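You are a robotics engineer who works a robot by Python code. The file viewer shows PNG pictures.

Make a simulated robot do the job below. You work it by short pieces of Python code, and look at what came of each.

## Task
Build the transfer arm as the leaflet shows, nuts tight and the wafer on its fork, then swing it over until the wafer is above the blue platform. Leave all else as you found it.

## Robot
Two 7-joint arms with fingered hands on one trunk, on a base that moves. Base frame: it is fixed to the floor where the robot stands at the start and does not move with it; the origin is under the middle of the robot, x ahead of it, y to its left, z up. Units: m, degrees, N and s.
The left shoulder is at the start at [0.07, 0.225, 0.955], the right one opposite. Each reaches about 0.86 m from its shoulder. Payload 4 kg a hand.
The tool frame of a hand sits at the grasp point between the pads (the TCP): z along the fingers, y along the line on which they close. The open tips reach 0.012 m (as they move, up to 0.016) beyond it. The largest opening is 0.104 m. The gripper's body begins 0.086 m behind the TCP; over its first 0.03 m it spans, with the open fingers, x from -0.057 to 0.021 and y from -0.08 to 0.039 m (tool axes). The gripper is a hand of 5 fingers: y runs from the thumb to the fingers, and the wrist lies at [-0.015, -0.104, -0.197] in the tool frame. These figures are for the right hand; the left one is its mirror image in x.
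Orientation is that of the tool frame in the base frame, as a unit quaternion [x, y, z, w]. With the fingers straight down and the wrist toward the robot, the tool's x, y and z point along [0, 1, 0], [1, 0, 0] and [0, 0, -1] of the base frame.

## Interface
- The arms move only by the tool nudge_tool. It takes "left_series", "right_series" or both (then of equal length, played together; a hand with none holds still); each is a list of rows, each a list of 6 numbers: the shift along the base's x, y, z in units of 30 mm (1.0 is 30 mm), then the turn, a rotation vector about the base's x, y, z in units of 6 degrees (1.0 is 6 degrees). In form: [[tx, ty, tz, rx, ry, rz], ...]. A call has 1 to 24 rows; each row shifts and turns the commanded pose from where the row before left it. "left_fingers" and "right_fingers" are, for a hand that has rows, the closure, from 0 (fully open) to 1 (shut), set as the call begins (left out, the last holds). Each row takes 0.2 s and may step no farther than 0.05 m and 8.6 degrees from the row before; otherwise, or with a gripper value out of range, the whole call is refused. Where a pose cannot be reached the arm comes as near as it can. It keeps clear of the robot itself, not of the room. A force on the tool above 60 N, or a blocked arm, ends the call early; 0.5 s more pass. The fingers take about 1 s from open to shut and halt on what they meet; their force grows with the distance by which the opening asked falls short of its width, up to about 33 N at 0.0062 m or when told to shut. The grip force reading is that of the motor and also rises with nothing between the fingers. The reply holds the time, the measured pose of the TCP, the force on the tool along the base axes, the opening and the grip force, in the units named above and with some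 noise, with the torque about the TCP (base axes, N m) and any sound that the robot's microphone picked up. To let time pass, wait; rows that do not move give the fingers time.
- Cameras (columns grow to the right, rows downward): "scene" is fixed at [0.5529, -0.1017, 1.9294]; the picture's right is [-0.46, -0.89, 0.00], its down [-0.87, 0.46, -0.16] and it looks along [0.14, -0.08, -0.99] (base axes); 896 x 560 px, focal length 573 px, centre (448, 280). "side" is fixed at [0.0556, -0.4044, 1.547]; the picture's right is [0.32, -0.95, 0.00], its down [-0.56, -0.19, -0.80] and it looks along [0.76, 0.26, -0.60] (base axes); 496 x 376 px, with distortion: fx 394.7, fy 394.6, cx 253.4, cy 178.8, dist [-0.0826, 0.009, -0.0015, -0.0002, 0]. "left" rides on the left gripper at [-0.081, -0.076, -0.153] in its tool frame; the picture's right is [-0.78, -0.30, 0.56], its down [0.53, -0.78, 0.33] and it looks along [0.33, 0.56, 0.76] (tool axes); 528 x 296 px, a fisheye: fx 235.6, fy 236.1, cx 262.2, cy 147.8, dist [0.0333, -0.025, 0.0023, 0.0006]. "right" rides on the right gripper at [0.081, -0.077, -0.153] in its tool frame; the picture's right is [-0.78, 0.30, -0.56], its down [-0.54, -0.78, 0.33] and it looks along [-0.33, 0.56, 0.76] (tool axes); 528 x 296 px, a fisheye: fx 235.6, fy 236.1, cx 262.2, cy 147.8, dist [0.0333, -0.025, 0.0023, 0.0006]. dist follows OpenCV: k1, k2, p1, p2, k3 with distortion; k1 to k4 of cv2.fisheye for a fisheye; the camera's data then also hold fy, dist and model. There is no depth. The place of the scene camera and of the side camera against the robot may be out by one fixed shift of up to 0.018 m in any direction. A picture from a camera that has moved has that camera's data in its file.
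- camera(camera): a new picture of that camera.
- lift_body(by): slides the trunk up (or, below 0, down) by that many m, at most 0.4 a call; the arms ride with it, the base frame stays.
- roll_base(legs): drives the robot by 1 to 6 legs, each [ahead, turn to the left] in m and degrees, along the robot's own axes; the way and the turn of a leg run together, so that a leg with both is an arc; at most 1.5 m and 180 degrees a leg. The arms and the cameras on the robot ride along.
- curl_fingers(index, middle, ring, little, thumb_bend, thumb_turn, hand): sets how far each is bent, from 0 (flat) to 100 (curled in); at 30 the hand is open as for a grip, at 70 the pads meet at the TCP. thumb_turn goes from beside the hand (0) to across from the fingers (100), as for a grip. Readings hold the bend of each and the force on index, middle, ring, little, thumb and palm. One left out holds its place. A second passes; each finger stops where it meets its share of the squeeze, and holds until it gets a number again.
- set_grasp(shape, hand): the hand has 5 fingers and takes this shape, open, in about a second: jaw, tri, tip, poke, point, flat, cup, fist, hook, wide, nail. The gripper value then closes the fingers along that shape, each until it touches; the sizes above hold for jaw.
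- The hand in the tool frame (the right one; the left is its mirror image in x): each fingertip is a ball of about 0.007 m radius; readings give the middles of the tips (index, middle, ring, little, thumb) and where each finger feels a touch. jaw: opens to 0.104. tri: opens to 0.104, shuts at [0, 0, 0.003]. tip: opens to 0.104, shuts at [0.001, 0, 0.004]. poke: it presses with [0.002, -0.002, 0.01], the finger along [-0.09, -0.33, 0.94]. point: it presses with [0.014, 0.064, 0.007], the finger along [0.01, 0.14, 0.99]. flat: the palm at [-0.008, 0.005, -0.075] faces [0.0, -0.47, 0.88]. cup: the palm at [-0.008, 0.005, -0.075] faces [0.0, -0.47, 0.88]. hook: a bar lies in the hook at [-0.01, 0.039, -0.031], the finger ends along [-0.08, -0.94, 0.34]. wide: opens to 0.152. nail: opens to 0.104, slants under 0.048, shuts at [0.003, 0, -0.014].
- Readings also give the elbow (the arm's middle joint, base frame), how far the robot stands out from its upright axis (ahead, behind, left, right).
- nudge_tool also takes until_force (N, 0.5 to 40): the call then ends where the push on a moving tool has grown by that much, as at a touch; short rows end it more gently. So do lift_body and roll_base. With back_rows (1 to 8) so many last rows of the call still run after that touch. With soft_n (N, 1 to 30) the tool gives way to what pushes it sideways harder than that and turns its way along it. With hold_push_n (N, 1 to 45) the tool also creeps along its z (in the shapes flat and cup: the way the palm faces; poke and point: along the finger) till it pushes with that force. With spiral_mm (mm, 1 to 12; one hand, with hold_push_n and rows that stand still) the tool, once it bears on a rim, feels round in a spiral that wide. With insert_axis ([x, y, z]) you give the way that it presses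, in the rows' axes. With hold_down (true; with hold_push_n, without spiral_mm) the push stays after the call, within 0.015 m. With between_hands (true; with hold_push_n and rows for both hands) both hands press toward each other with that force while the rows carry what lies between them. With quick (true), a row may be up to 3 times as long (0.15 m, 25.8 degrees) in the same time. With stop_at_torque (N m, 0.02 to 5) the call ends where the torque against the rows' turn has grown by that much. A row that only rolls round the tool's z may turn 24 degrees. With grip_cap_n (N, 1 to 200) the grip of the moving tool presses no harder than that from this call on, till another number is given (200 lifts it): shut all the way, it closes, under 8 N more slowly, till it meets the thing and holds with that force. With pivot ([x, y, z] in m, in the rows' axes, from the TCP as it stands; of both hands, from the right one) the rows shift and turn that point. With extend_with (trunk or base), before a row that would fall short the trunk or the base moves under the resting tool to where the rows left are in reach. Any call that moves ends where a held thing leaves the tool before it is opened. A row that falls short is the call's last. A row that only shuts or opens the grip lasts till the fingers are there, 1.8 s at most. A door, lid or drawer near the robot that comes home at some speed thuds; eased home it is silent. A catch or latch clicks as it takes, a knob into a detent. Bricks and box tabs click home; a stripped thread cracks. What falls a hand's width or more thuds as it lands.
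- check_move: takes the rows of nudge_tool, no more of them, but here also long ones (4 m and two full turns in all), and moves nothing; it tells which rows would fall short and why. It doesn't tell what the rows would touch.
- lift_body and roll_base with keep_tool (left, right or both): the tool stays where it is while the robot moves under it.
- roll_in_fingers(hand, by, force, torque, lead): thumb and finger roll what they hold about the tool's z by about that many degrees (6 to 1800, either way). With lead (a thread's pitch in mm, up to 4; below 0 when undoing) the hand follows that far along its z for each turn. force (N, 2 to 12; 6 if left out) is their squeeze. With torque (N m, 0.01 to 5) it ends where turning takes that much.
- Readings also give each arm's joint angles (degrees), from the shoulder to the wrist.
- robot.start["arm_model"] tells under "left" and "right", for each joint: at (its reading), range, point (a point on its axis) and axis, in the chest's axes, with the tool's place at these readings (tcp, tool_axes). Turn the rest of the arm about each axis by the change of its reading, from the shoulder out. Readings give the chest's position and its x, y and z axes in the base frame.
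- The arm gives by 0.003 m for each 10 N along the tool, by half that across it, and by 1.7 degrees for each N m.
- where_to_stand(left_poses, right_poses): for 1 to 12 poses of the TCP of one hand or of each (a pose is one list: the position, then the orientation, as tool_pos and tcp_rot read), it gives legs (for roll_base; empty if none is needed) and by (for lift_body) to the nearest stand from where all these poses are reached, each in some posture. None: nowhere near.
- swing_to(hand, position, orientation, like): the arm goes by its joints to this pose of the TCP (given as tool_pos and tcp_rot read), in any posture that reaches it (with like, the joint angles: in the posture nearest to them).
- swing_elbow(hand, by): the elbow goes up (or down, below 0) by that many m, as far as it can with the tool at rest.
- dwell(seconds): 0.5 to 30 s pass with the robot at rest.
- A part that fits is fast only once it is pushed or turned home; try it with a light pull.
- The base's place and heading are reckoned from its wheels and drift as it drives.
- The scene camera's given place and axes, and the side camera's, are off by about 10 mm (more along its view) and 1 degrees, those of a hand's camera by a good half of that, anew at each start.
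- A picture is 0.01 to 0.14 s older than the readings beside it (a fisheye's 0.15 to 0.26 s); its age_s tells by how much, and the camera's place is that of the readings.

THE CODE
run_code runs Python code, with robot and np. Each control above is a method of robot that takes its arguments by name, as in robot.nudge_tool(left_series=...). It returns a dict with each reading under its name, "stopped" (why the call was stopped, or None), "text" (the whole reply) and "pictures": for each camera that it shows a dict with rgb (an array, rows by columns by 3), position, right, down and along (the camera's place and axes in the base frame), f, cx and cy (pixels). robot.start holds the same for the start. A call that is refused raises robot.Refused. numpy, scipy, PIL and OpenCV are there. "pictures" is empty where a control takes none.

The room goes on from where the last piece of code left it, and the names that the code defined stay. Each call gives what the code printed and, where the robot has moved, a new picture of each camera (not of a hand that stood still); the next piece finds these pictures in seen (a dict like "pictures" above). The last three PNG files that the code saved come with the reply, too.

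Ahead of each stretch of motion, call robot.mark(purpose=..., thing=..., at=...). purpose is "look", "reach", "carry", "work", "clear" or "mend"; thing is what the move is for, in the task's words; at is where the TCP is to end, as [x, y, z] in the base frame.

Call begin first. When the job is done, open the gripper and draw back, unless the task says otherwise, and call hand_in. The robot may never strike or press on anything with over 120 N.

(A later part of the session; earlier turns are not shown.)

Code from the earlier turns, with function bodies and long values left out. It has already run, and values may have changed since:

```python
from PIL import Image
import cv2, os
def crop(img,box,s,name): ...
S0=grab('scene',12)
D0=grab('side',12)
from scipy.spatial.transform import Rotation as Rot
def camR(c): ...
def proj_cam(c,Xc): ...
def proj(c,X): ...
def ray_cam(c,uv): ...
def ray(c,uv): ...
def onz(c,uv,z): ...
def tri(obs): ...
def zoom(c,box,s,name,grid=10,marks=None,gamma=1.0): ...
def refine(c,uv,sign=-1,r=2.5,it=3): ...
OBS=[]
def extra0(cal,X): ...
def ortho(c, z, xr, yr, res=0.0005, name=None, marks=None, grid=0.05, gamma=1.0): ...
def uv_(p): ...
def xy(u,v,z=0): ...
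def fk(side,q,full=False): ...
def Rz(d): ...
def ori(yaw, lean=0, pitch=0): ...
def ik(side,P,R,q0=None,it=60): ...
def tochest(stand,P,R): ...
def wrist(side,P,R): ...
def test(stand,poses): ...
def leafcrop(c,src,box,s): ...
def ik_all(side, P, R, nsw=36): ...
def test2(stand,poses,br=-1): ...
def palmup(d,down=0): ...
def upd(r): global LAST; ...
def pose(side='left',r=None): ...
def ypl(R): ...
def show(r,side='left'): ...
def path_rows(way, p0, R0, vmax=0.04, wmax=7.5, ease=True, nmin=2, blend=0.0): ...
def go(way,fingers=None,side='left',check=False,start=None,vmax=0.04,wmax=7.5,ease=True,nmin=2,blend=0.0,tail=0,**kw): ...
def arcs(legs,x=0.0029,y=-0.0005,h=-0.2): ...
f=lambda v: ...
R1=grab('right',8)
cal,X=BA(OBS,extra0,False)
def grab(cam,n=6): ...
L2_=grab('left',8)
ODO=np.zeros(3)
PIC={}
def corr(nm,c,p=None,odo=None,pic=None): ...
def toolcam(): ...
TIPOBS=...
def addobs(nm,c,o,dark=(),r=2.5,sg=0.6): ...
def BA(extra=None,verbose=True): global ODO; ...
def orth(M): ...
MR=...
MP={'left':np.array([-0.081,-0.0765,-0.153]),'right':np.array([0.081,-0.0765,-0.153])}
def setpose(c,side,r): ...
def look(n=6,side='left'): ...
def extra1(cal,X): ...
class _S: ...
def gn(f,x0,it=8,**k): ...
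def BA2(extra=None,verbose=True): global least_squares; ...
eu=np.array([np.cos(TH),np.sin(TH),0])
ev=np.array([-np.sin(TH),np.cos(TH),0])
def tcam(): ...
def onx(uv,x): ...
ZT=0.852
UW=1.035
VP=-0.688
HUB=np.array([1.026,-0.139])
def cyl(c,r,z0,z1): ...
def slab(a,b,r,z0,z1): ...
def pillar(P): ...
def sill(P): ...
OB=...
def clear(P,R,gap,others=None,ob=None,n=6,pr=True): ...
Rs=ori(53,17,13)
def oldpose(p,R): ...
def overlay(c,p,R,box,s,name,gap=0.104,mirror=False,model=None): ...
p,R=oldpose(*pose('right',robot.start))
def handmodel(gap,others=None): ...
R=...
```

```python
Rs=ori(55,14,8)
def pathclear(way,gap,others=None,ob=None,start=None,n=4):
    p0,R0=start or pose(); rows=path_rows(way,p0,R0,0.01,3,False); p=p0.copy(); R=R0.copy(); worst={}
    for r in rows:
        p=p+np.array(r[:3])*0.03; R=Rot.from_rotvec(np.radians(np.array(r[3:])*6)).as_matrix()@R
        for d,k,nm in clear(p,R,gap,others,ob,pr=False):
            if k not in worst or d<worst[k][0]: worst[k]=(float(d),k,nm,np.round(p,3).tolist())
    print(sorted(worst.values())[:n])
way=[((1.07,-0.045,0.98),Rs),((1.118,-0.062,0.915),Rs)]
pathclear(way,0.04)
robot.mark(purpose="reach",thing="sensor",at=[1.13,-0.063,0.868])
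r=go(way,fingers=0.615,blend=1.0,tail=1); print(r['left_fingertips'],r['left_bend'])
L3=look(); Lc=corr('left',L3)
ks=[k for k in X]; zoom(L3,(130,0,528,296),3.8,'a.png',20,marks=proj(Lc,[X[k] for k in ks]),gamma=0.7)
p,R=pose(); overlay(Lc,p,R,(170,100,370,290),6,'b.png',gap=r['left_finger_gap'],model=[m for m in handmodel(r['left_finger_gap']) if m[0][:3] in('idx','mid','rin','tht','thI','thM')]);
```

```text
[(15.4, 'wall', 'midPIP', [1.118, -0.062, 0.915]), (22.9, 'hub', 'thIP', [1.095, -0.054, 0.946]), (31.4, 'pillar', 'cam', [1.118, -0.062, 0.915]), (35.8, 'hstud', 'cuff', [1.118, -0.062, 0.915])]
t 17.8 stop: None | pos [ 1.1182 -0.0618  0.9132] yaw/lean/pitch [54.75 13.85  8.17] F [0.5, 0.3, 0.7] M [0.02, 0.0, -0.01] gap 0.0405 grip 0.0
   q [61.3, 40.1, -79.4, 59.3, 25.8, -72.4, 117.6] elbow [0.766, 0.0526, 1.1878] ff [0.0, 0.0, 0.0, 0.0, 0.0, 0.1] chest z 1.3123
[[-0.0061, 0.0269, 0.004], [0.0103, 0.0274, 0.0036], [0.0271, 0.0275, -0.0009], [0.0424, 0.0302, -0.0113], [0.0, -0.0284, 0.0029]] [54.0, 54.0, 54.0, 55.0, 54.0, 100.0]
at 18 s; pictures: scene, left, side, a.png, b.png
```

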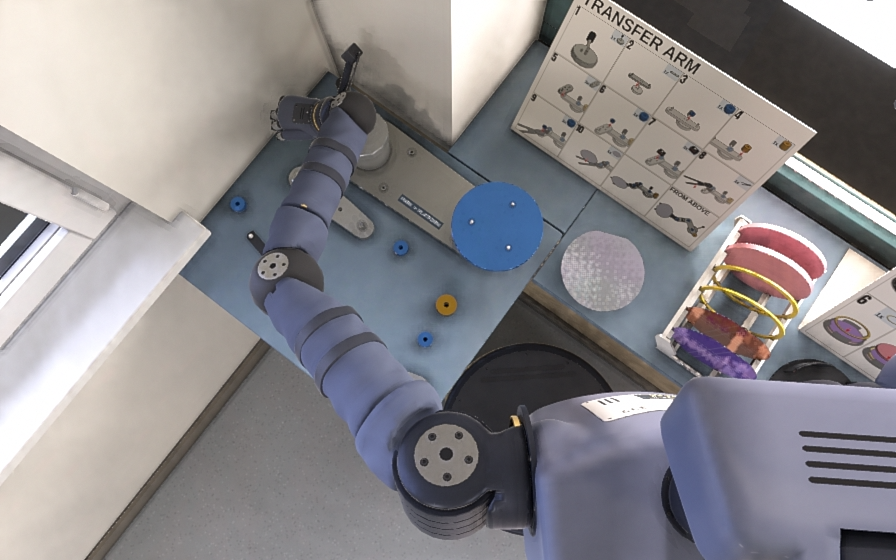

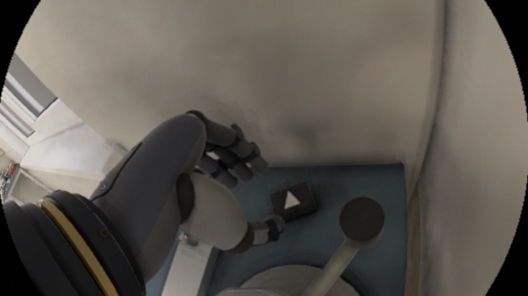

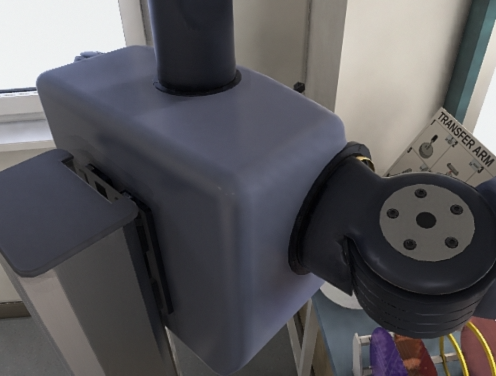

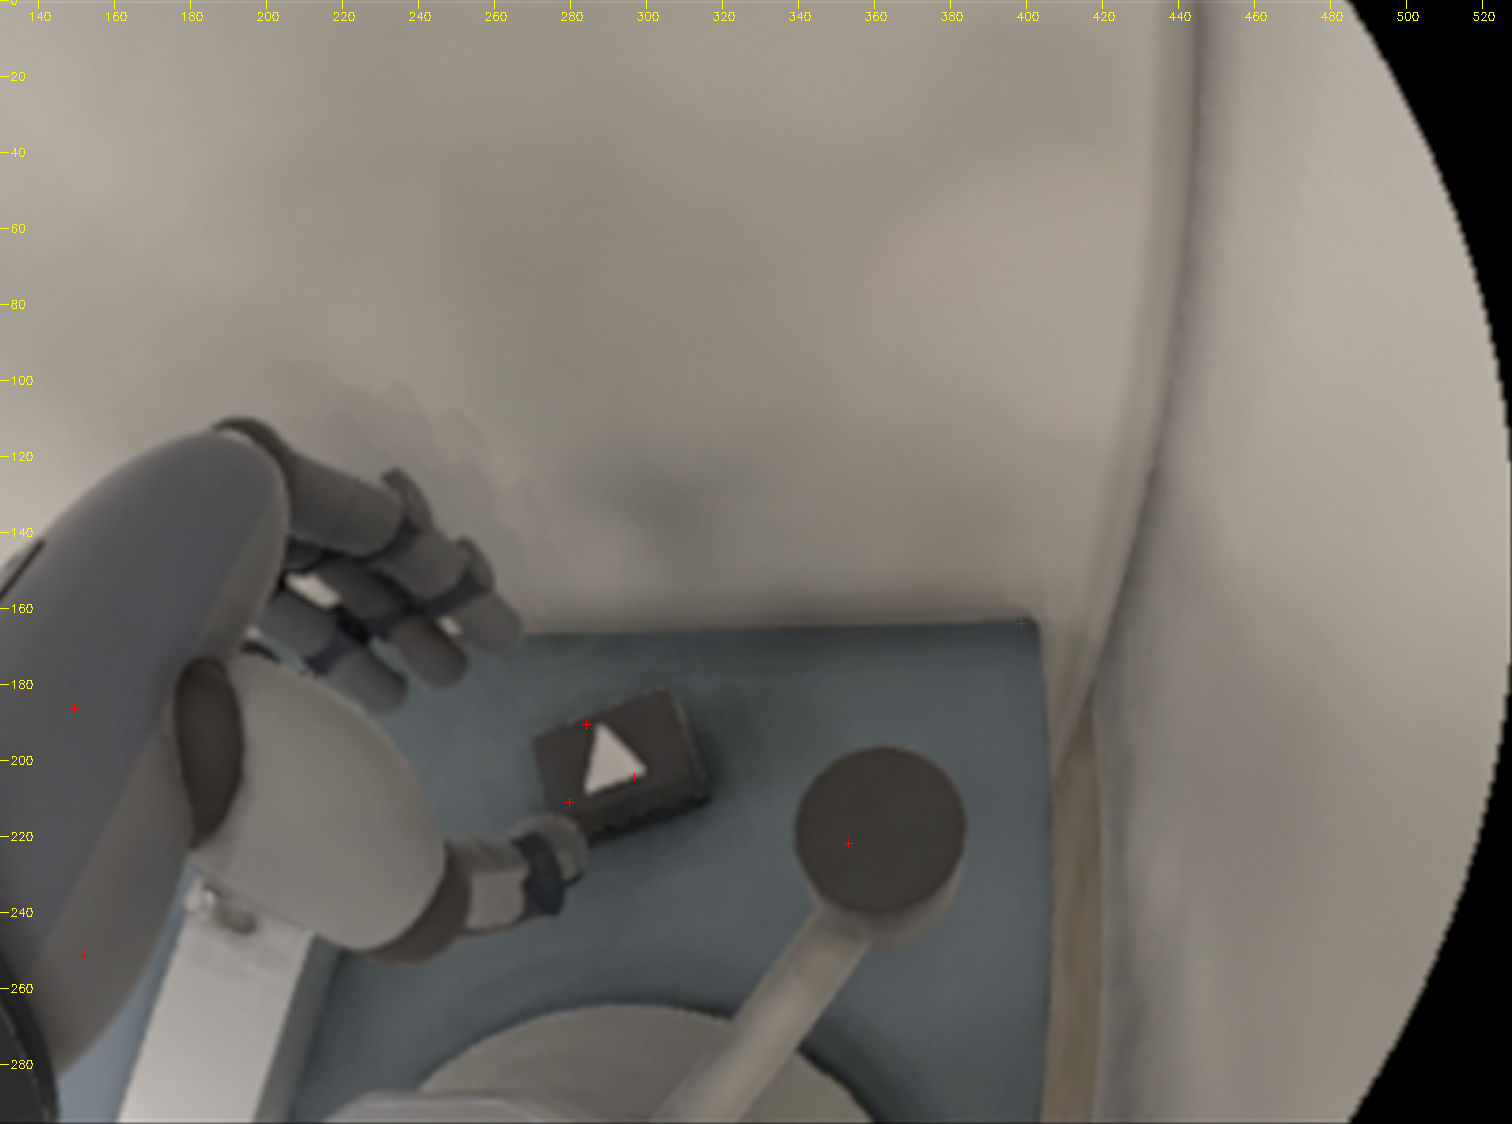

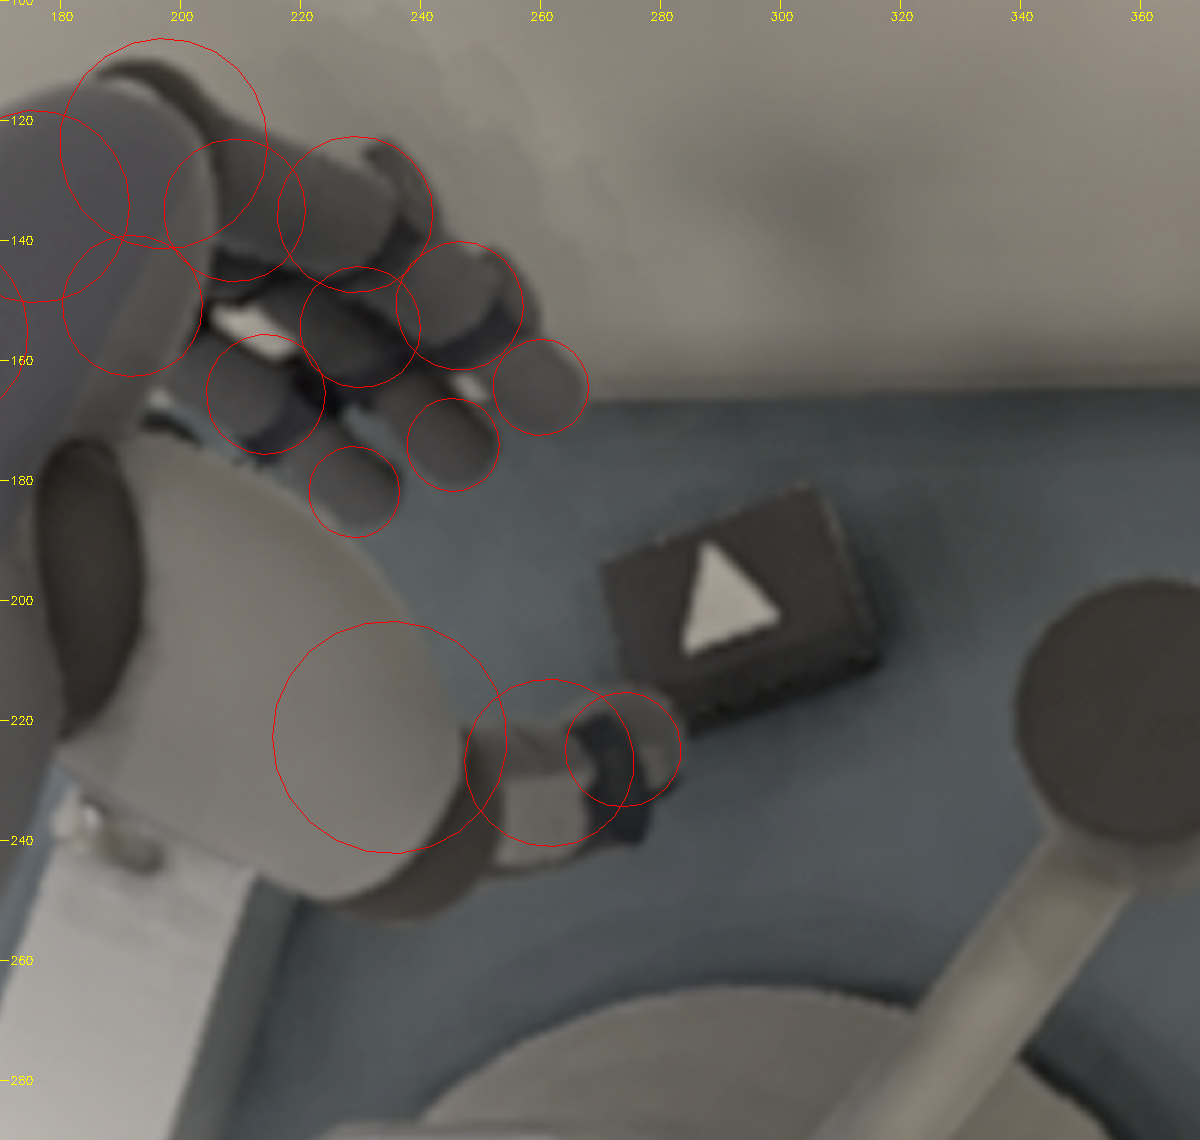

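```python
addobs('left',L3,dict(sA=(288,190),sB=(300.3,203.2),sC=(283.8,209.3),knob=(361.6,218.3),fc=(403.3,162.3)),sg=0.5)
TIPOBS+=[([-0.006,0.0272,0.004],(260,164.6),1.0),([0.0107,0.0274,0.004],(245.5,174),1.0),([0.0275,0.0275,-0.0003],(229.3,181),1.0),([0,-0.028,0.003],(274.5,223.7),1.5)]
BA2(extra1,['sA','sB','sC','knob','fc','tc','hst','nC','L1b'])
Lc=corr('left',L3); zs=X['sA'][2]; ZT=(X['fc'][2]+X['tc'][2])/2
cs=np.array([onz(Lc,q,zs) for q in[(270,194.3),(305.7,180.5),(314,203.3)]]); print(cs,(cs[0]+cs[2])/2,np.linalg.norm(cs[1]-cs[0]),np.linalg.norm(cs[2]-cs[1]),np.degrees(np.arctan2(*(cs[0]-cs[1])[1::-1]))-90)
print([ (onz(Lc,q,ZT)@eu).round(4) for q in[(275,166),(340,164.5),(395,162.5)]], onz(Lc,(317.3,210),ZT),onz(Lc,(317.3,210),ZT-0.003))
```

```text
scene [-13.5   8.2  -1.5] [ 0.95 -0.26  0.25] sd [5.2 5.  3.3]
side [-8.7  6.2 -0.9] [-0.08  0.17  0.4 ] sd [4.1 3.3 3.4]
left [-1.3 -1.7 -4.7] [ 0.35  0.4  -0.21] sd [0.8 0.8 1.8]
right [-0.9  5.7 -8.2] [ 0.09 -0.38 -0.17] sd [2.1 1.8 1.9]
odo [-2.2  9.2] 0.31 cost 27.7
L1b [ 0.9426 -0.0389  0.8681] [0.9 1.6 2.5] [0.1 0.1 0.  0.3 0.3 0.1]
fc [ 1.2284 -0.1427  0.8492] [2.2 1.5 3.3] [0.9 0.9 0.2]
hst [ 1.0254 -0.1408  0.972 ] [2.1 1.5 4.1] [0.3 1.  0.6]
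knob [ 1.1255 -0.1485  0.9582] [1.2 1.3 2.7] [0.2 0.2 0.5 0. ]
nC [1.0441 0.1322 0.8695] [1.2 2.  2.5] [0.  0.1 0.1 0.2 0. ]
sA [ 1.1408 -0.0571  0.8727] [1.  1.6 2.3] [0.5 0.5 0.2]
sB [ 1.1351 -0.0765  0.8727] [1.  1.5 2.4] [0.3 0.8 0.1]
sC [ 1.122  -0.0657  0.8726] [1.  1.6 2.3] [0.5 0.5 0.1]
tc [0.4842 0.0511 0.8493] [2.3 2.8 3.2] [0.3 0.2 0.7 0.1]
[[ 1.12792667 -0.0431504   0.87266202]
 [ 1.15755126 -0.06767358  0.87266202]
 [ 1.14123758 -0.08810177  0.87266202]] [ 1.13458212 -0.06562608  0.87266202] 0.03845780400403958 0.026142823854663134 50.382109875549844
[np.float64(1.0408), np.float64(1.0407), np.float64(1.0407)] [ 1.14218306 -0.08577314  0.84921964] [ 1.14282577 -0.0846639   0.84621964]
at 18 s; pictures: none, as the robot has not moved
```

```python
UW=1.0405; HUB=X['hst'][:2]+[0.001,0]
OB.update({'hub':cyl(HUB,0.046,0.8,0.946),'hstud':cyl(HUB,0.005,0.8,0.974),'knob':cyl(X['knob'],0.011,0.92,0.959),'lever':slab(HUB,X['knob'],0.006,0.92,0.94)})
Rs=ori(52,14,8)
way=[((1.1325,-0.0650,0.888),Rs),((1.1328,-0.0648,0.861),Rs)]
pathclear(way,0.0405)
r=go(way[:1],vmax=0.012,ease=False)
r=go(way[1:],vmax=0.004,ease=False,until_force=2.5,start=(np.array(way[0][0]),Rs)); print(r['text'][:1500])
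```

```text
[(-2.4, 'table', 'thtip', [1.133, -0.065, 0.861]), (3.7, 'hub', 'cuff', [1.133, -0.065, 0.861]), (6.7, 'hstud', 'cuff', [1.133, -0.065, 0.861]), (6.8, 'wall', 'midPIP', [1.133, -0.065, 0.861])]
t 18.9 stop: None | pos [ 1.1314 -0.0647  0.889 ] yaw/lean/pitch [52.57 14.16  8.11] F [0.7, 0.0, -0.5] M [0.01, 0.0, 0.06] gap 0.0405 grip 0.0
   q [60.1, 36.3, -79.4, 50.8, 24.7, -65.4, 115.7] elbow [0.7649, 0.0366, 1.1781] ff [0.0, 0.1, 0.1, 0.0, 0.1, 0.1] chest z 1.3123
t 20.6 stop: stopped in row 6 (left hand): the force on the tool changed by as much as was asked; the commanded pose now lies on the row's line, as far along as the tool got | pos [ 1.1335 -0.0635  0.8733] yaw/lean/pitch [52.45 14.38  8.2 ] F [0.2, -0.1, 0.5] M [0.0, 0.01, 0.03] gap 0.0403 grip 0.3
   q [58.9, 34.5, -79.2, 47.1, 24.0, -63.1, 116.0] elbow [0.7633, 0.026, 1.1693] ff [0.0, 0.1, 0.0, 0.1, 0.4, 0.0] chest z 1.3123
time_s: 20.6
left_tool_pos: [1.1335, -0.0635, 0.8733]
left_tcp_rot: [0.327, 0.934, 0.027, 0.141]
left_contact_force: [0.2, -0.1, 0.5]
left_moment: [0.0, 0.01, 0.03]
left_finger_gap: 0.0403
left_grasp_force: 0.3
left_shape: jaw
left_bend: [54.0, 54.0, 54.0, 55.0, 54.0, 100.0]
left_finger forces: [0.0, 0.1, 0.0, 0.1, 0.4, 0.0]
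left_fingertips: [[-0.0061, 0.0269, 0.004], [0.0103, 0.0274, 0.0036], [0.0271, 0.0275, -0.0009], [0.0424, 0.0302, -0.0113], [0.0, -0.0284, 0.0029]]
left_touch: [-, -, -, -, [0.0049, -0.0296, 0.0112]]
left_joint angles: [58.9, 34.5, -79.2, 47.1, 24.0, -63.1, 116.0]
left_elbow: [0.7633, 0.026, 1.1693]
right_tool_pos: [0.6398, -0.6052, 1.4179]
right_tcp_rot: [0.836, 0.548, 0.0, -0.001]
right_contact_force: [0.5, -0.7, 0.1]
right_moment: [-0.02, -0.04, 0.0]
right_finger_gap: 0.1035
right_grasp_force: 0.0
right_shape: jaw
right_bend: [30.0, 30.0, 30.0, 30.0, 30.0, 97.0]
right_finger forces: [0.0, 0.0, 0.0, 0.1, 0.0, 0.0]
right_fingertips: [[0.0059, 0.0576, 0.0019], [-0.0104, 0.0587, 0.0038], [-0.0284, 0.0596, -0.0001], [-0.0428, 0.0561, -0.0191], [0.0001, -0.0591, 0.0022]]
right_joint angles: [110.0, 48.5, -53.7, 107.0, -94.6, 115.4, -126.2]
right_elbow: [0.3872, -0.7497, 1.4006]
left joints allow a turn about the tool's z of: [110.0, -30.0]
trunk travel left (down, up): [-0.806, 0.134]
robot x, y, heading: [0.3171, -0.2107, -23.6]
stands out: [0.712, 0.27, 0.525, 0.541]
chest position: [0.3168, -0.2127, 1.3123]
chest axes: [[0.9165, -0.4001, -0.0001], [0.4001
at 21 s; pictures: scene, left, side
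```

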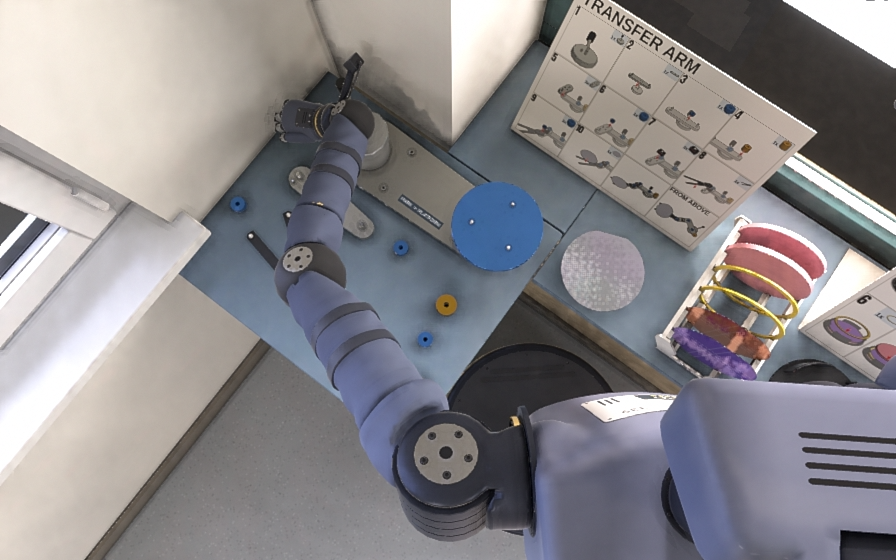

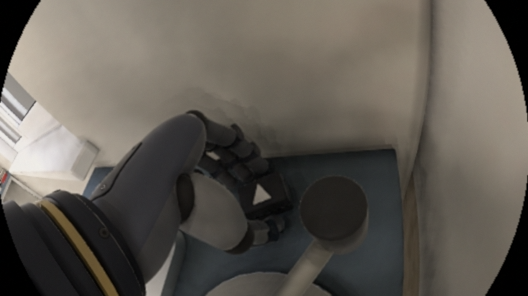

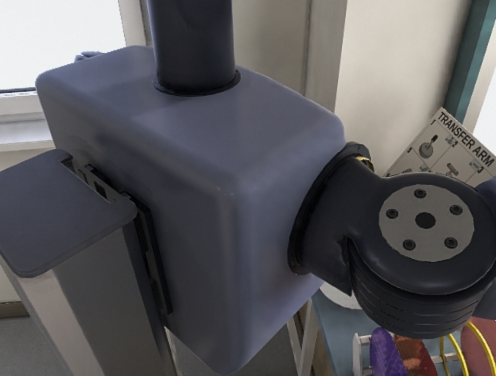

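```python
L4=look(); Lc=corr('left',L4); p,R=pose()
print(p+R@np.array([0.0049,-0.0296,0.0112]), p+R@np.array([0,-0.0284,0.0029]))
print(r['text'][1500:])
zoom(L4,(190,120,410,270),7,'a.png',10,marks=proj(Lc,[X[k] for k in ('sA','sB','sC','knob','fc')]),gamma=0.55)
print(proj(Lc,[X[k] for k in ('sA','sB','sC','knob','fc')]))
```

```text
[ 1.11513367 -0.08416322  0.85713463] [ 1.11718182 -0.08590555  0.86646787]
, 0.9165, 0.0], [0.0, -0.0001, 1.0]]
stopped in row 6 (left hand): the force on the tool changed by as much as was asked; the commanded pose now lies on the row's line, as far along as the tool got
[[261.03568356 183.95524315]
 [275.02816531 198.99588476]
 [255.87598654 206.77869414]
 [339.32812728 209.30404345]
 [396.25763389 149.06772998]]
at 21 s; pictures: a.png
```

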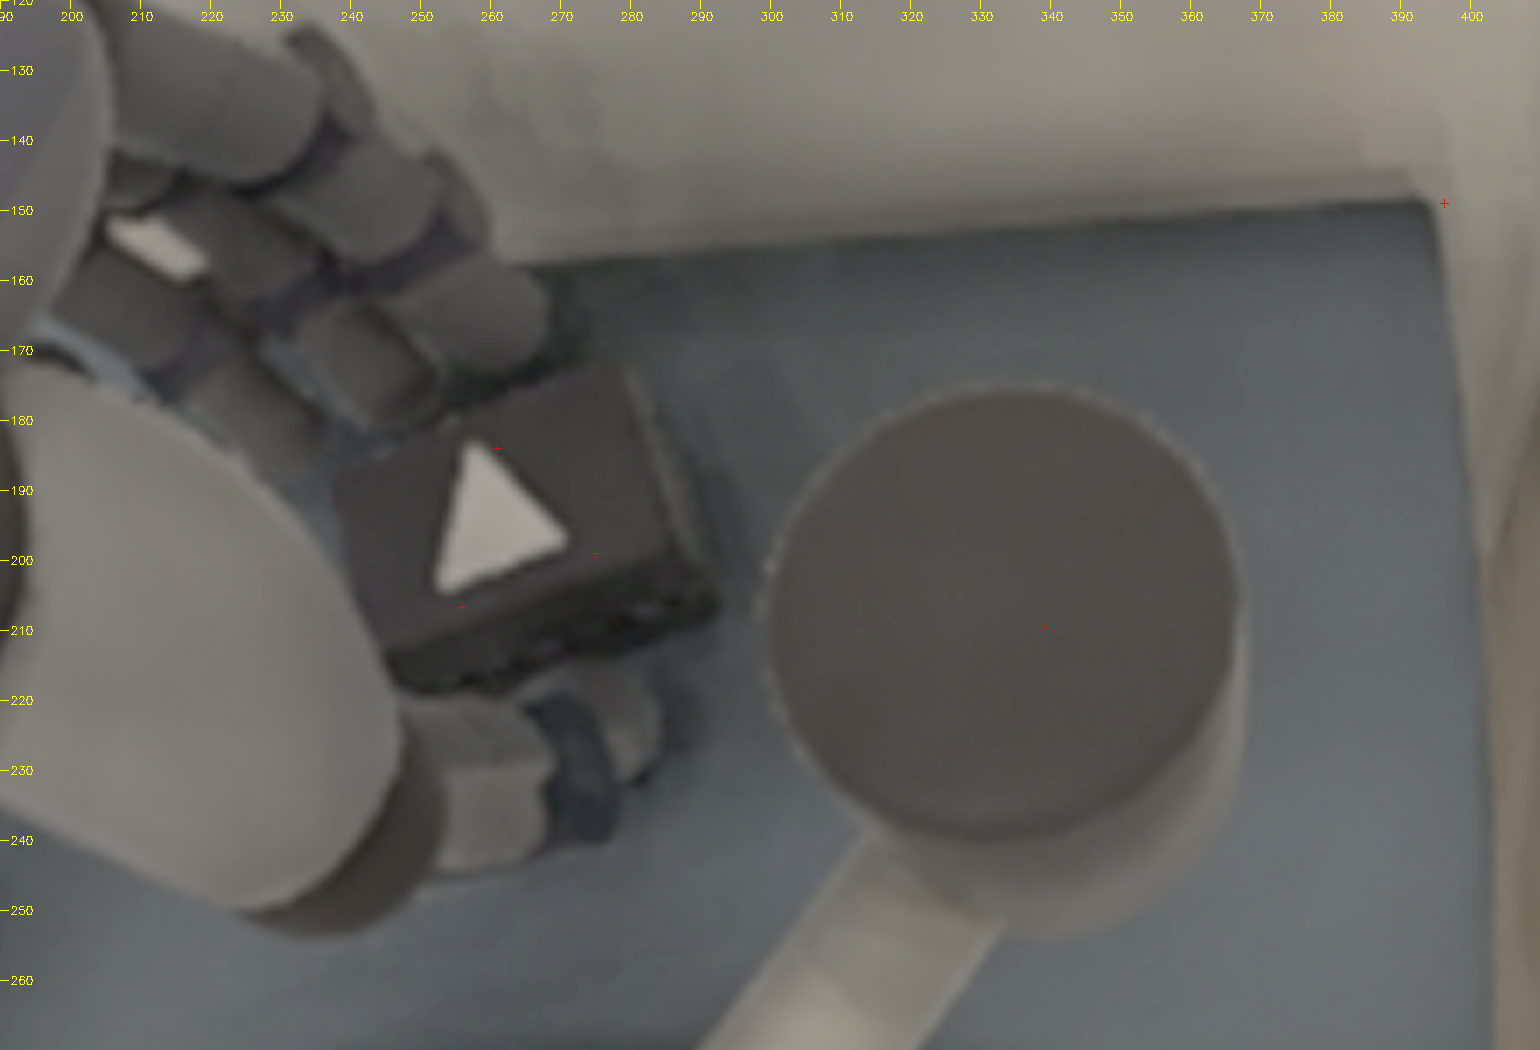

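```python
addobs('left',L4,dict(sA=(257.2,182.2),sB=(271.7,197.2),sC=(252,205.2),knob=(333.6,207.7),fc=(394.5,148.3)),sg=0.5)
BA2(extra1,['sA','sB','sC','knob','fc','tc','hst','nC','L1b'])
def extra2(cal,X): return extra1(cal,X)+[(X['fc'][2]-0.8575)/0.0012]
BA2(extra2,['sA','sB','sC','knob','fc','tc','hst','nC','L1b'])
print([ (np.round(v[:3]*1000,1),np.round(np.degrees(v[3:]),2)) for v in PIC.values()])
```

```text
scene [-13.1   7.8   0. ] [ 0.92 -0.33  0.2 ] sd [5.2 4.9 3.3]
side [-8.7  5.9  0.8] [-0.06  0.12  0.37] sd [4.  3.3 3.4]
left [-1.1 -1.7 -4.6] [ 0.35  0.33 -0.28] sd [0.7 0.8 1.8]
right [-1.1  5.  -8. ] [ 0.12 -0.4  -0.2 ] sd [2.1 1.8 1.9]
odo [-1.1  8.5] 0.32 cost 34.3
L1b [ 0.9429 -0.0386  0.8693] [0.8 1.5 2.5] [0.1 0.1 0.  0.3 0.3 0.1]
fc [ 1.2278 -0.1416  0.8503] [2.1 1.4 3.2] [0.8 0.8 0.2 0.2]
hst [ 1.0254 -0.1402  0.973 ] [2.1 1.4 4.1] [0.3 1.  0.6]
knob [ 1.125  -0.1478  0.9595] [1.  1.3 2.5] [0.2 0.1 0.5 0.1 0.1]
nC [1.044  0.1323 0.8707] [1.2 2.  2.4] [0.  0.1 0.1 0.2 0. ]
sA [ 1.14   -0.0566  0.8754] [0.8 1.6 2.1] [0.3 0.5 0.6 0.4]
sB [ 1.1345 -0.0761  0.8754] [0.8 1.5 2.2] [0.5 0.6 0.2 0.2]
sC [ 1.1213 -0.0652  0.8753] [0.8 1.5 2.2] [0.6 0.6 0.4 0.3]
tc [0.4854 0.0504 0.8504] [2.2 2.8 3.1] [0.3 0.2 0.7 0.2]
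scene [-13.3   8.8   0.7] [ 0.9  -0.27  0.23] sd [5.2 4.9 3.2]
side [-9.9  4.1  1.5] [-0.1   0.15  0.41] sd [4.  3.1 3.4]
left [-1.2 -1.9 -6.5] [ 0.37  0.38 -0.27] sd [0.7 0.8 1.6]
right [-0.5  4.3 -9.8] [ 0.05 -0.38 -0.19] sd [2.1 1.7 1.7]
odo [1.8 7.5] 0.32 cost 36.9
L1b [ 0.9428 -0.0403  0.8726] [0.8 1.3 1.9] [0.1 0.1 0.  0.3 0.3 0.1]
fc [ 1.2243 -0.1433  0.8566] [1.3 1.2 1.2] [1.  0.7 0.3 0.3]
hst [ 1.0249 -0.1415  0.9757] [2.1 1.3 3.9] [0.3 1.1 0.5]
knob [ 1.1242 -0.1491  0.9623] [1.  1.1 2.2] [0.1 0.1 0.4 0.1 0.1]
nC [1.0435 0.1297 0.874 ] [1.2 1.6 1.8] [0.  0.1 0.1 0.2 0. ]
sA [ 1.1394 -0.0583  0.878 ] [0.8 1.3 1.7] [0.3 0.5 0.6 0.4]
sB [ 1.1339 -0.0777  0.878 ] [0.8 1.3 1.8] [0.5 0.6 0.2 0.3]
sC [ 1.1208 -0.0669  0.878 ] [0.7 1.3 1.8] [0.6 0.6 0.4 0.3]
tc [0.4868 0.0481 0.8563] [2.1 2.6 1.4] [0.4 0.5 0.6 0.3]
[(array([-0.1, -0. ,  0.1]), array([-0.01,  0.01, -0.01])), (array([ 0.1, -0. , -0.1]), array([-0.01,  0.01,  0.02])), (array([ 0.,  0., -0.]), array([ 0.02, -0.  ,  0.03])), (array([ 0.4, -0.2,  0.4]), array([-0.02, -0.1 , -0.05])), (array([-0.6,  0.9,  0.3]), array([0.16, 0.06, 0.02])), (array([ 0.2, -0.5, -0.4]), array([-0.11, -0.  ,  0.02]))]
at 21 s; pictures: none, as the robot has not moved
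```

```python
ZT=0.857; HUB=X['hst'][:2]+[0.001,0]
OB.update({'hub':cyl(HUB,0.046,0.8,0.951),'hstud':cyl(HUB,0.005,0.8,0.978),'knob':cyl(X['knob'],0.011,0.925,0.963),'lever':slab(HUB,X['knob'],0.006,0.925,0.945),'plate':slab(HUB,(0.755,-0.272),0.07,0.8,0.87)})
CMD=pose()
def integ(rows,p,R):
    for r in rows:
        p=p+np.array(r[:3])*0.03; R=Rot.from_rotvec(np.radians(np.array(r[3:])*6)).as_matrix()@R
    return p,R
def sync(g=1.0):
    global CMD
    p,R=pose(); dp=p-CMD[0]; dr=Rot.from_matrix(R@CMD[1].T).as_rotvec()
    CMD=(CMD[0]+g*dp,Rot.from_rotvec(g*dr).as_matrix()@CMD[1]); return dp,dr
def go(way,fingers=None,check=False,vmax=0.04,wmax=7.5,ease=True,nmin=2,blend=0.0,tail=0,g=0.3,**kw):
    global CMD
    rows=path_rows(way,*CMD,vmax,wmax,ease,nmin,blend)+[[0.]*6]*tail
    if check:
        if len(rows)>24: rows=path_rows(way,*CMD,vmax*len(rows)/19,wmax*len(rows)/19,False,nmin,blend)
        r=robot.check_move(left_series=rows); print(len(rows),'rows:',r['text'][:500]); return r
    k=int(np.ceil(len(rows)/24)); m=int(np.ceil(len(rows)/k))
    for i in range(0,len(rows),m):
        a={'left_series':rows[i:i+m]}
        if fingers is not None and i==0: a['left_fingers']=float(fingers)
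        r=upd(robot.nudge_tool(**a,**kw)); CMD=integ(rows[i:i+m],*CMD)
        if r['stopped']: break
    dp,dr=sync(1.0 if (r['stopped'] or 'hold_push_n' in kw or 'soft_n' in kw) else g)
    show(r); print('   meas-cmd mm',np.round(dp*1000,1),'deg',np.round(np.degrees(dr),2)); extra_txt(r); return r
def extra_txt(r):
    ls=r['text'].split('\n'); skip=('time_s','left_tool','left_tcp','left_contact','left_moment','left_finger','left_grasp','left_shape','left_bend','left_joint','left_elbow','right','trunk','robot x','stands','chest','stopped in')
    for l in ls:
        if not l.startswith(skip): print('   >',l)
def grip(c,n=1,**kw):
    r=upd(robot.nudge_tool(left_series=[[0.]*6]*n,left_fingers=float(c),**kw)); show(r); print('   tips',r['left_fingertips']); extra_txt(r); return r
r=grip(1.0,grip_cap_n=10)
if 0.02<r['left_finger_gap']<0.031:
    robot.mark(purpose="carry",thing="sensor",at=[0.74,-0.02,0.8735])
    Rs=CMD[1]; ZS=CMD[0][2]
    way=[((1.127,-0.064,0.905),Rs),((1.07,-0.03,0.955),Rs),((0.80,-0.02,0.94),Rs),((0.74,-0.02,0.895),Rs)]
    pathclear(way,0.026); go(way,check=True)
```

```text
t 22.1 stop: None | pos [ 1.1316 -0.0659  0.874 ] yaw/lean/pitch [52.45 14.38  8.2 ] F [-0.2, 0.3, -0.7] M [0.01, -0.03, 0.02] gap 0.0222 grip 10.3
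   q [58.9, 34.5, -79.2, 47.2, 23.9, -63.2, 116.1] elbow [0.7633, 0.026, 1.1693] ff [6.7, 2.8, 0.0, 0.1, 9.4, 0.1] chest z 1.3123
   tips [[-0.006, 0.0163, 0.0036], [0.0108, 0.0176, 0.0037], [0.027, 0.0105, 0.0003], [0.0432, 0.0135, -0.0125], [-0.0002, -0.0211, 0.0032]]
   > left_mean force: [-0.22, 0.04, 0.46]
   > left_touch: [[-0.0062, 0.0119, 0.0043], [0.0106, 0.0125, 0.0035], -, -, [0.0003, -0.0158, 0.0039]]
   > left joints allow a turn about the tool's z of: [110.0, -30.0]
[(12.1, 'wall', 'midPIP', [1.13, -0.065, 0.884]), (13.3, 'hstud', 'cuff', [1.13, -0.065, 0.884]), (13.4, 'table', 'thtip', [1.13, -0.065, 0.884]), (20.7, 'hub', 'cuff', [1.13, -0.065, 0.884])]
13 rows: every row is in reach
left fingertips at the last pose, as now bent (base frame): [[0.755, -0.013, 0.896], [0.743, -0.001, 0.892], [0.725, 0.003, 0.891], [0.711, 0.015, 0.899], [0.727, -0.039, 0.89]]
at 22 s; pictures: scene, left, side
```

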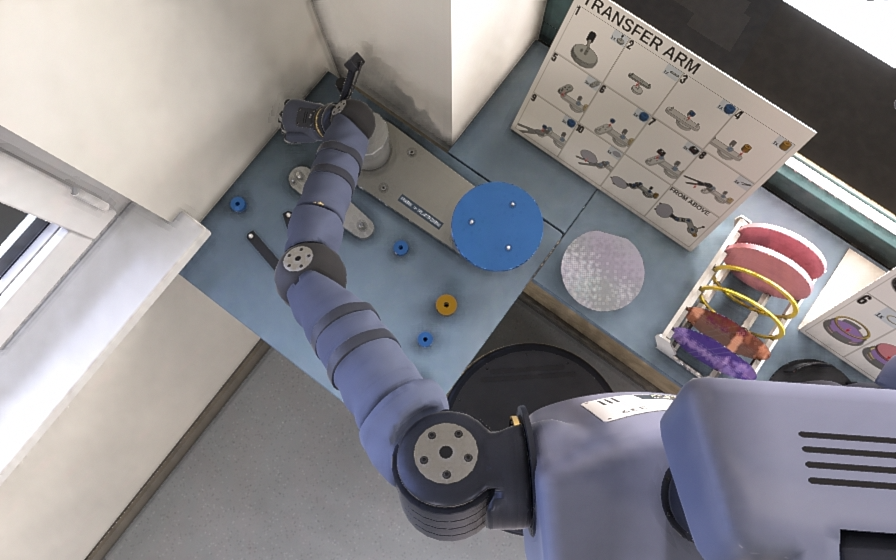

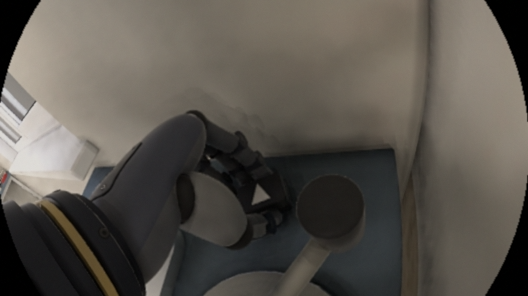

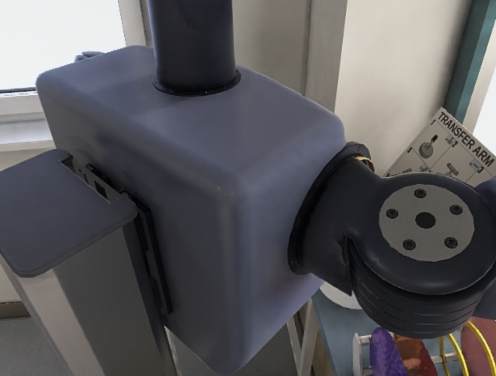

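```python
way=[((1.127,-0.064,0.905),Rs),((1.07,-0.03,0.955),Rs),((0.80,-0.02,0.94),Rs),((0.74,-0.02,0.886),Rs)]
r=go(way,blend=0.7)
if not r['stopped'] and r['left_finger_gap']>0.018:
    L5=look(4)
    r=go([((0.74,-0.02,0.868),Rs)],vmax=0.004,ease=False,until_force=2.0)
```

```text
t 25.3 stop: None | pos [ 0.7392 -0.0231  0.8861] yaw/lean/pitch [52.5  14.09  7.61] F [0.6, 0.1, -0.5] M [-0.03, 0.0, 0.0] gap 0.0215 grip 10.0
   q [32.2, 64.3, -91.7, 132.8, 3.2, -107.7, 159.4] elbow [0.6646, 0.1976, 1.1757] ff [6.7, 2.7, 0.1, 0.0, 9.4, 0.1] chest z 1.3124
   meas-cmd mm [-0.8 -3.1  0.1] deg [-0.3   0.59  0.09]
   > left_touch: [[-0.006, 0.0125, 0.0046], [0.0118, 0.0118, 0.0028], -, -, [-0.0009, -0.0161, 0.0044]]
   > left joints allow a turn about the tool's z of: [360.0, -30.0]
t 26.9 stop: stopped in row 5 (left hand): the force on the tool changed by as much as was asked; the commanded pose now lies on the row's line, as far along as the tool got | pos [ 0.7384 -0.0203  0.8741] yaw/lean/pitch [52.57 14.5   8.23] F [0.2, 1.0, 0.6] M [0.0, 0.04, 0.0] gap 0.0215 grip 10.2
   q [30.7, 63.4, -92.0, 130.6, 1.3, -106.7, 160.2] elbow [0.6625, 0.1953, 1.1665] ff [6.8, 2.9, 0.1, 0.1, 9.8, 0.1] chest z 1.3124
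   meas-cmd mm [-1.6 -0.3  6.1] deg [-0.05 -0.11  0.1 ]
   > left_touch: [[-0.0056, 0.012, 0.0038], [0.0111, 0.0127, 0.003], -, -, [-0.0001, -0.0162, 0.0039]]
   > left joints allow a turn about the tool's z of: [130.0, -30.0]
at 27 s; pictures: scene, left, side
```

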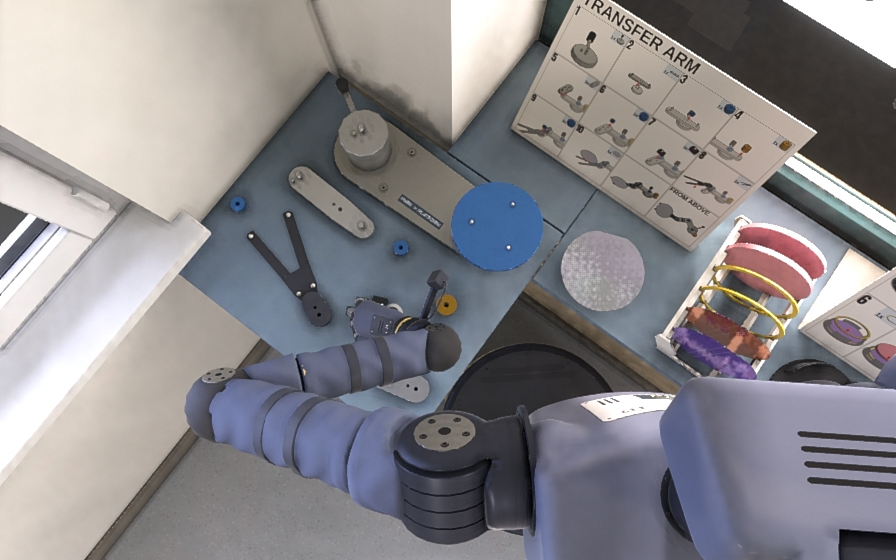

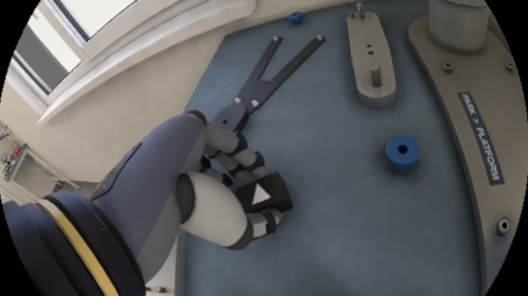

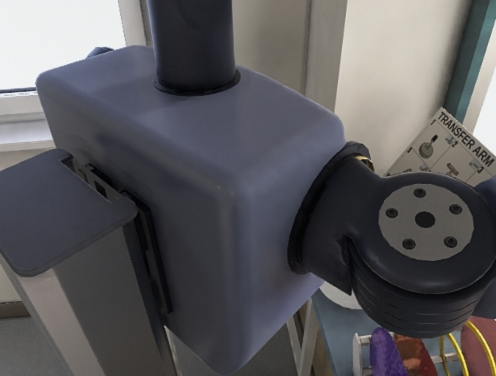

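```python
L6=look(); Lc=corr('left',L6)
ks=['nB','nC','L1b','L1s','Fb','Fs','f1','f2','f3','f4','s1','s2','s3']
pp=proj(Lc,[X[k] for k in ks]); print(dict(zip(ks,np.round(pp,1).tolist())))
zoom(L6,(205,0,528,250),4.8,'a.png',20,marks=pp,gamma=0.7)
```

```text
{'nB': [404.5, 148.1], 'nC': [295.4, 13.5], 'L1b': [371.8, 52.1], 'L1s': [370.0, 45.1], 'Fb': [217.8, 130.6], 'Fs': [225.5, 120.3], 'f1': [276.2, 37.8], 'f2': [320.3, 37.4], 'f3': [238.5, 98.8], 'f4': [255.4, 101.9], 's1': [448.7, 68.2], 's2': [509.8, 67.2], 's3': [504.3, 226.0]}
at 27 s; pictures: a.png
```

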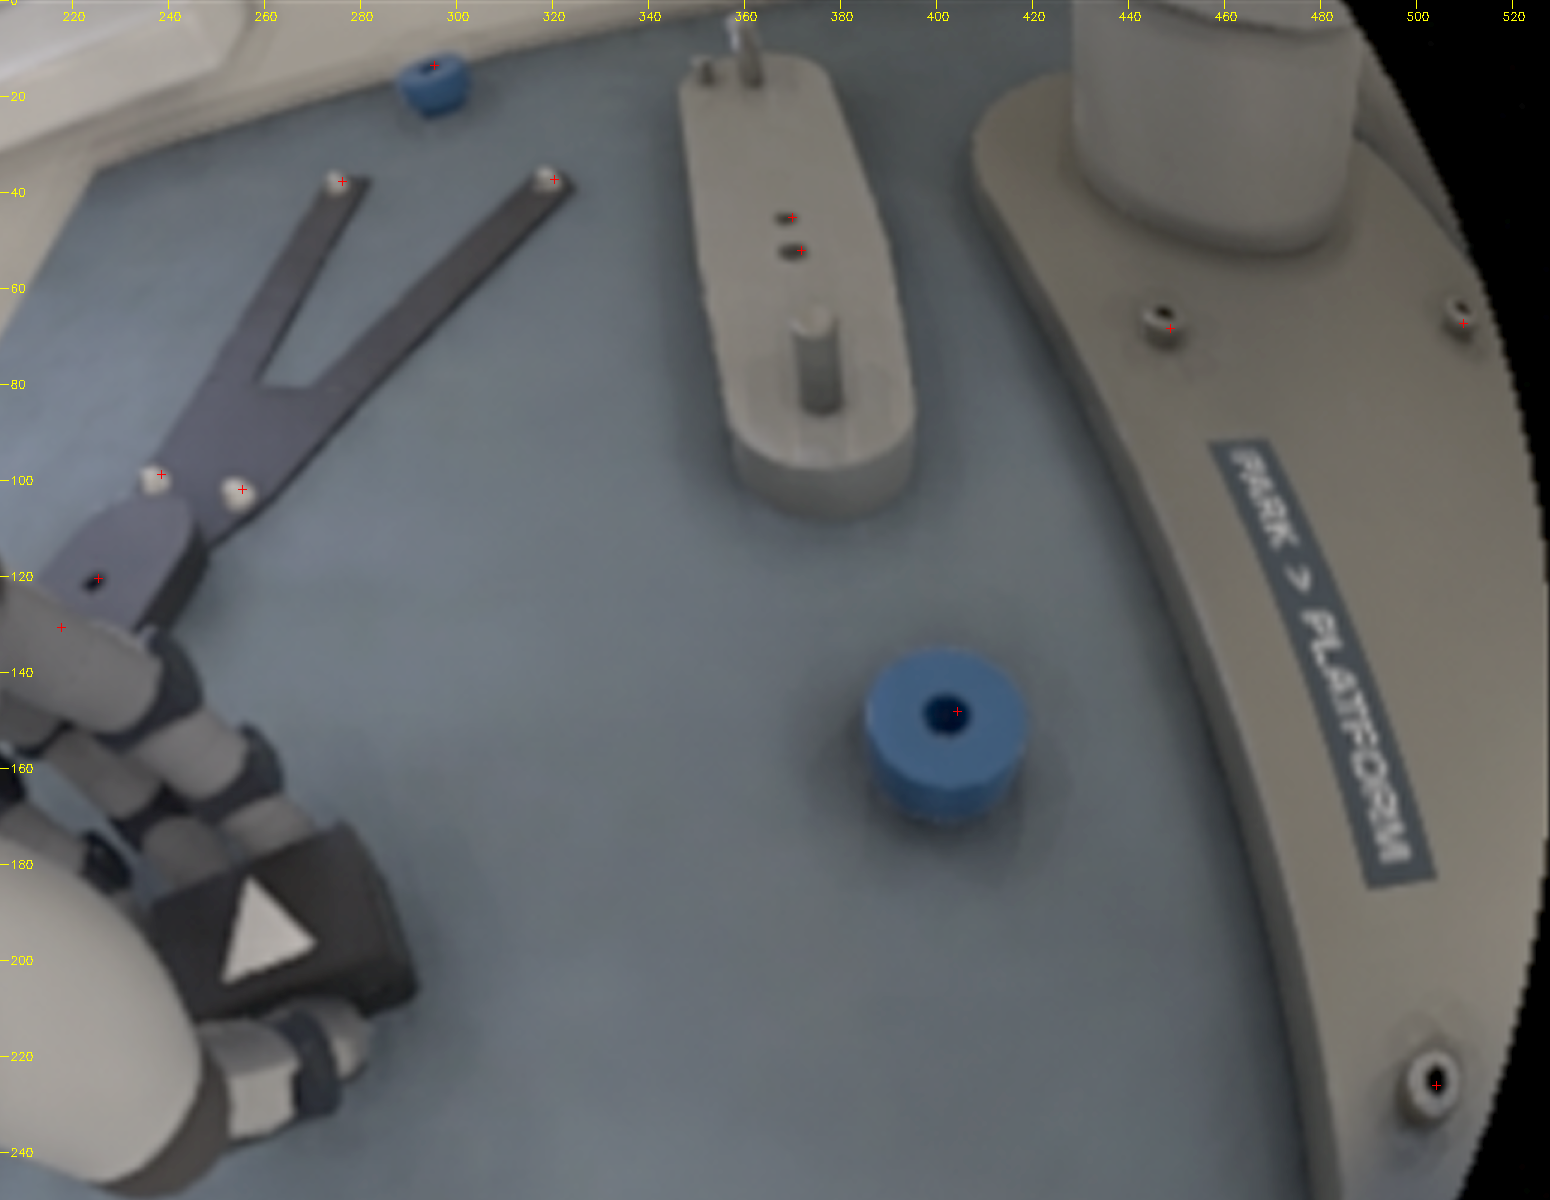

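```python
OBS[:]=[(o[0],o[1],o[2],o[3],1.5 if o[2] in('s1','s2','s3') else o[4]) for o in OBS]
addobs('left',L6,dict(nC=(294.6,13.7),L1b=(370.2,52.3),L1s=(368.6,45.4),Fs=(224.5,121)),r=3)
addobs('left',L6,dict(nB=(402.2,148.7)),r=6)
addobs('left',L6,dict(f1=(275.3,38),f2=(319.2,37.6),f3=(237.5,99.6),f4=(254.8,102.7),L1st=(359.5,4),L1rt=(374.6,66.5),L1sb=(361.6,17),L1db=(352.3,17),L1rb=(376.3,83.5)),sg=0.8)
addobs('scene',S0,dict(L1st=(297.5,173),L1rt=(360.3,224.2),L1sb=(299.8,177.3),L1db=(293,181.2),L1rb=(361.7,225.7)),sg=0.7)
addobs('left',L2_,dict(L1st=(345.6,140),L1rt=(372.4,240.6),L1sb=(347.6,144.8),L1db=(339.8,146),L1rb=(373.8,240.2)),sg=0.8)
BA2(extra2)
for nm,c,box in[('a',L2_,(400,95,480,175))]:
    zoom(c,box,14,'a.png',10,gamma=1.0)
ortho(corr('left',L2_),0.951,(0.97,1.14),(-0.2,-0.08),0.00015,'b.png',grid=0.01);
```

```text
scene [-12.    9.8  -0.7] [ 0.94 -0.31  0.38] sd [5.1 4.9 2.7]
side [-10.7   5.4  -0.1] [-0.07  0.22  0.55] sd [3.6 3.  3. ]
left [-0.9 -1.7 -6.7] [ 0.42  0.32 -0.11] sd [0.7 0.6 1.6]
right [ -0.9   5.1 -10.3] [ 0.01 -0.37 -0.07] sd [2.  1.7 1.7]
odo [0.8 8.5] 0.35 cost 41.2
Fb [0.778  0.084  0.8674] [0.8 1.3 1.5] [0.  0.1 0.1 0.1 0.1 0. ]
Fs [0.7938 0.0848 0.8675] [0.7 1.3 1.5] [0.  0.1 0.2 0.1 0.  0.1]
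L1b [ 0.9423 -0.0394  0.8718] [0.8 1.1 1.5] [0.1 0.1 0.1 0.3 0.3 0.1 0.2]
L1db [1.0341 0.0169 0.872 ] [1.6 1.5 2.4] [0.2 0.3 0.4]
L1rb [ 0.8904 -0.0619  0.8713] [1.2 1.3 2. ] [0.4 1.3 1. ]
L1rt [ 0.8893 -0.062   0.8934] [1.1 1.3 1.9] [0.2 0.4 0.2]
L1s [ 0.9571 -0.0327  0.8718] [0.8 1.1 1.5] [0.  0.1 0.1 0.2 0.  0.1]
L1sb [1.0359 0.0023 0.8719] [1.6 1.5 2.4] [0.4 0.2 0.7]
L1st [1.0356e+00 9.0000e-04 8.9420e-01] [1.5 1.5 2.2] [0.1 0.2 0.2]
L2b [ 0.5732 -0.0143  0.8699] [1.  1.5 1.6] [0.1 0.  0.1 0.1 0.2]
L2s [ 0.5855 -0.0038  0.8698] [1.  1.5 1.6] [0.1 0.1 0.1 0.1 0.1]
W [ 0.6818 -0.1335  0.8866] [1.  1.3 1.7] [0.1 0.1 0.1 0.2]
f1 [0.9785 0.1368 0.8605] [1.1 1.5 1.6] [0.2 0.4 0.2 0.2 0.4 0.4]
f2 [0.9833 0.0544 0.8606] [1.1 1.4 1.7] [0.1 0.2 0.2 0.3 0.1 0.2]
f3 [0.834  0.1018 0.8605] [1.1 1.5 1.7] [0.2 0.3 0.3 0.2 0. ]
f4 [0.8353 0.0716 0.8605] [1.1 1.4 1.7] [0.1 0.1 0.4 0.1 0.3]
fc [ 1.224  -0.1435  0.8563] [1.2 1.1 1.1] [1.1 0.5 0.3 0.4]
hdt [ 1.0285 -0.1261  0.9594] [2.  1.3 3.9] [0.2 0.4 0.4]
hst [ 1.0245 -0.1413  0.975 ] [2.  1.3 3.7] [0.3 1.  0.6]
knob [ 1.1242 -0.1491  0.9611] [0.9 1.1 2.1] [0.1 0.2 0.4 0.1 0.1]
nA [ 0.6453 -0.0707  0.8729] [0.9 1.4 1.5] [0.1 0.1 0.1 0.1]
nB [ 0.8208 -0.1085  0.8726] [0.7 1.1 1.5] [0.1 0.1 0.1 0.2 0.2 0.2 0.1]
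nC [1.0437 0.1309 0.8731] [1.  1.3 1.5] [0.1 0.1 0.1 0.2 0.1 0.1]
p1 [ 0.7801 -0.2357  0.9671] [1.4 1.4 1.8] [0.3 0.4 0.4 0.1]
p2 [ 0.7743 -0.3141  0.9671] [1.5 1.5 1.9] [0.2 0.1 0.  0.5]
p3 [ 0.7096 -0.27    0.967 ] [1.4 1.5 1.8] [0.2 0.4 0.2 0.2 0.1]
s1 [ 0.9429 -0.1325  0.8695] [2.  1.8 3. ] [0.5 0.2 0.2 0.1 0.4 0.3]
s2 [ 0.9827 -0.2142  0.8695] [2.1 2.  3. ] [0.5 0.3 0.4 0.1 0.4]
s3 [ 0.79   -0.2071  0.8695] [4.2 3.2 3.1] [0.4 0.5]
sA [ 1.1393 -0.058   0.8773] [0.8 1.3 1.7] [0.3 0.6 0.6 0.4]
sB [ 1.1338 -0.0774  0.8773] [0.8 1.3 1.7] [0.5 0.6 0.2 0.3]
sC [ 1.1207 -0.0665  0.8773] [0.7 1.3 1.7] [0.7 0.6 0.4 0.3]
tc [0.4853 0.0498 0.8559] [1.3 1.7 1.4] [0.5 0.6 0.6 0.2]
at 27 s; pictures: a.png, b.png
```

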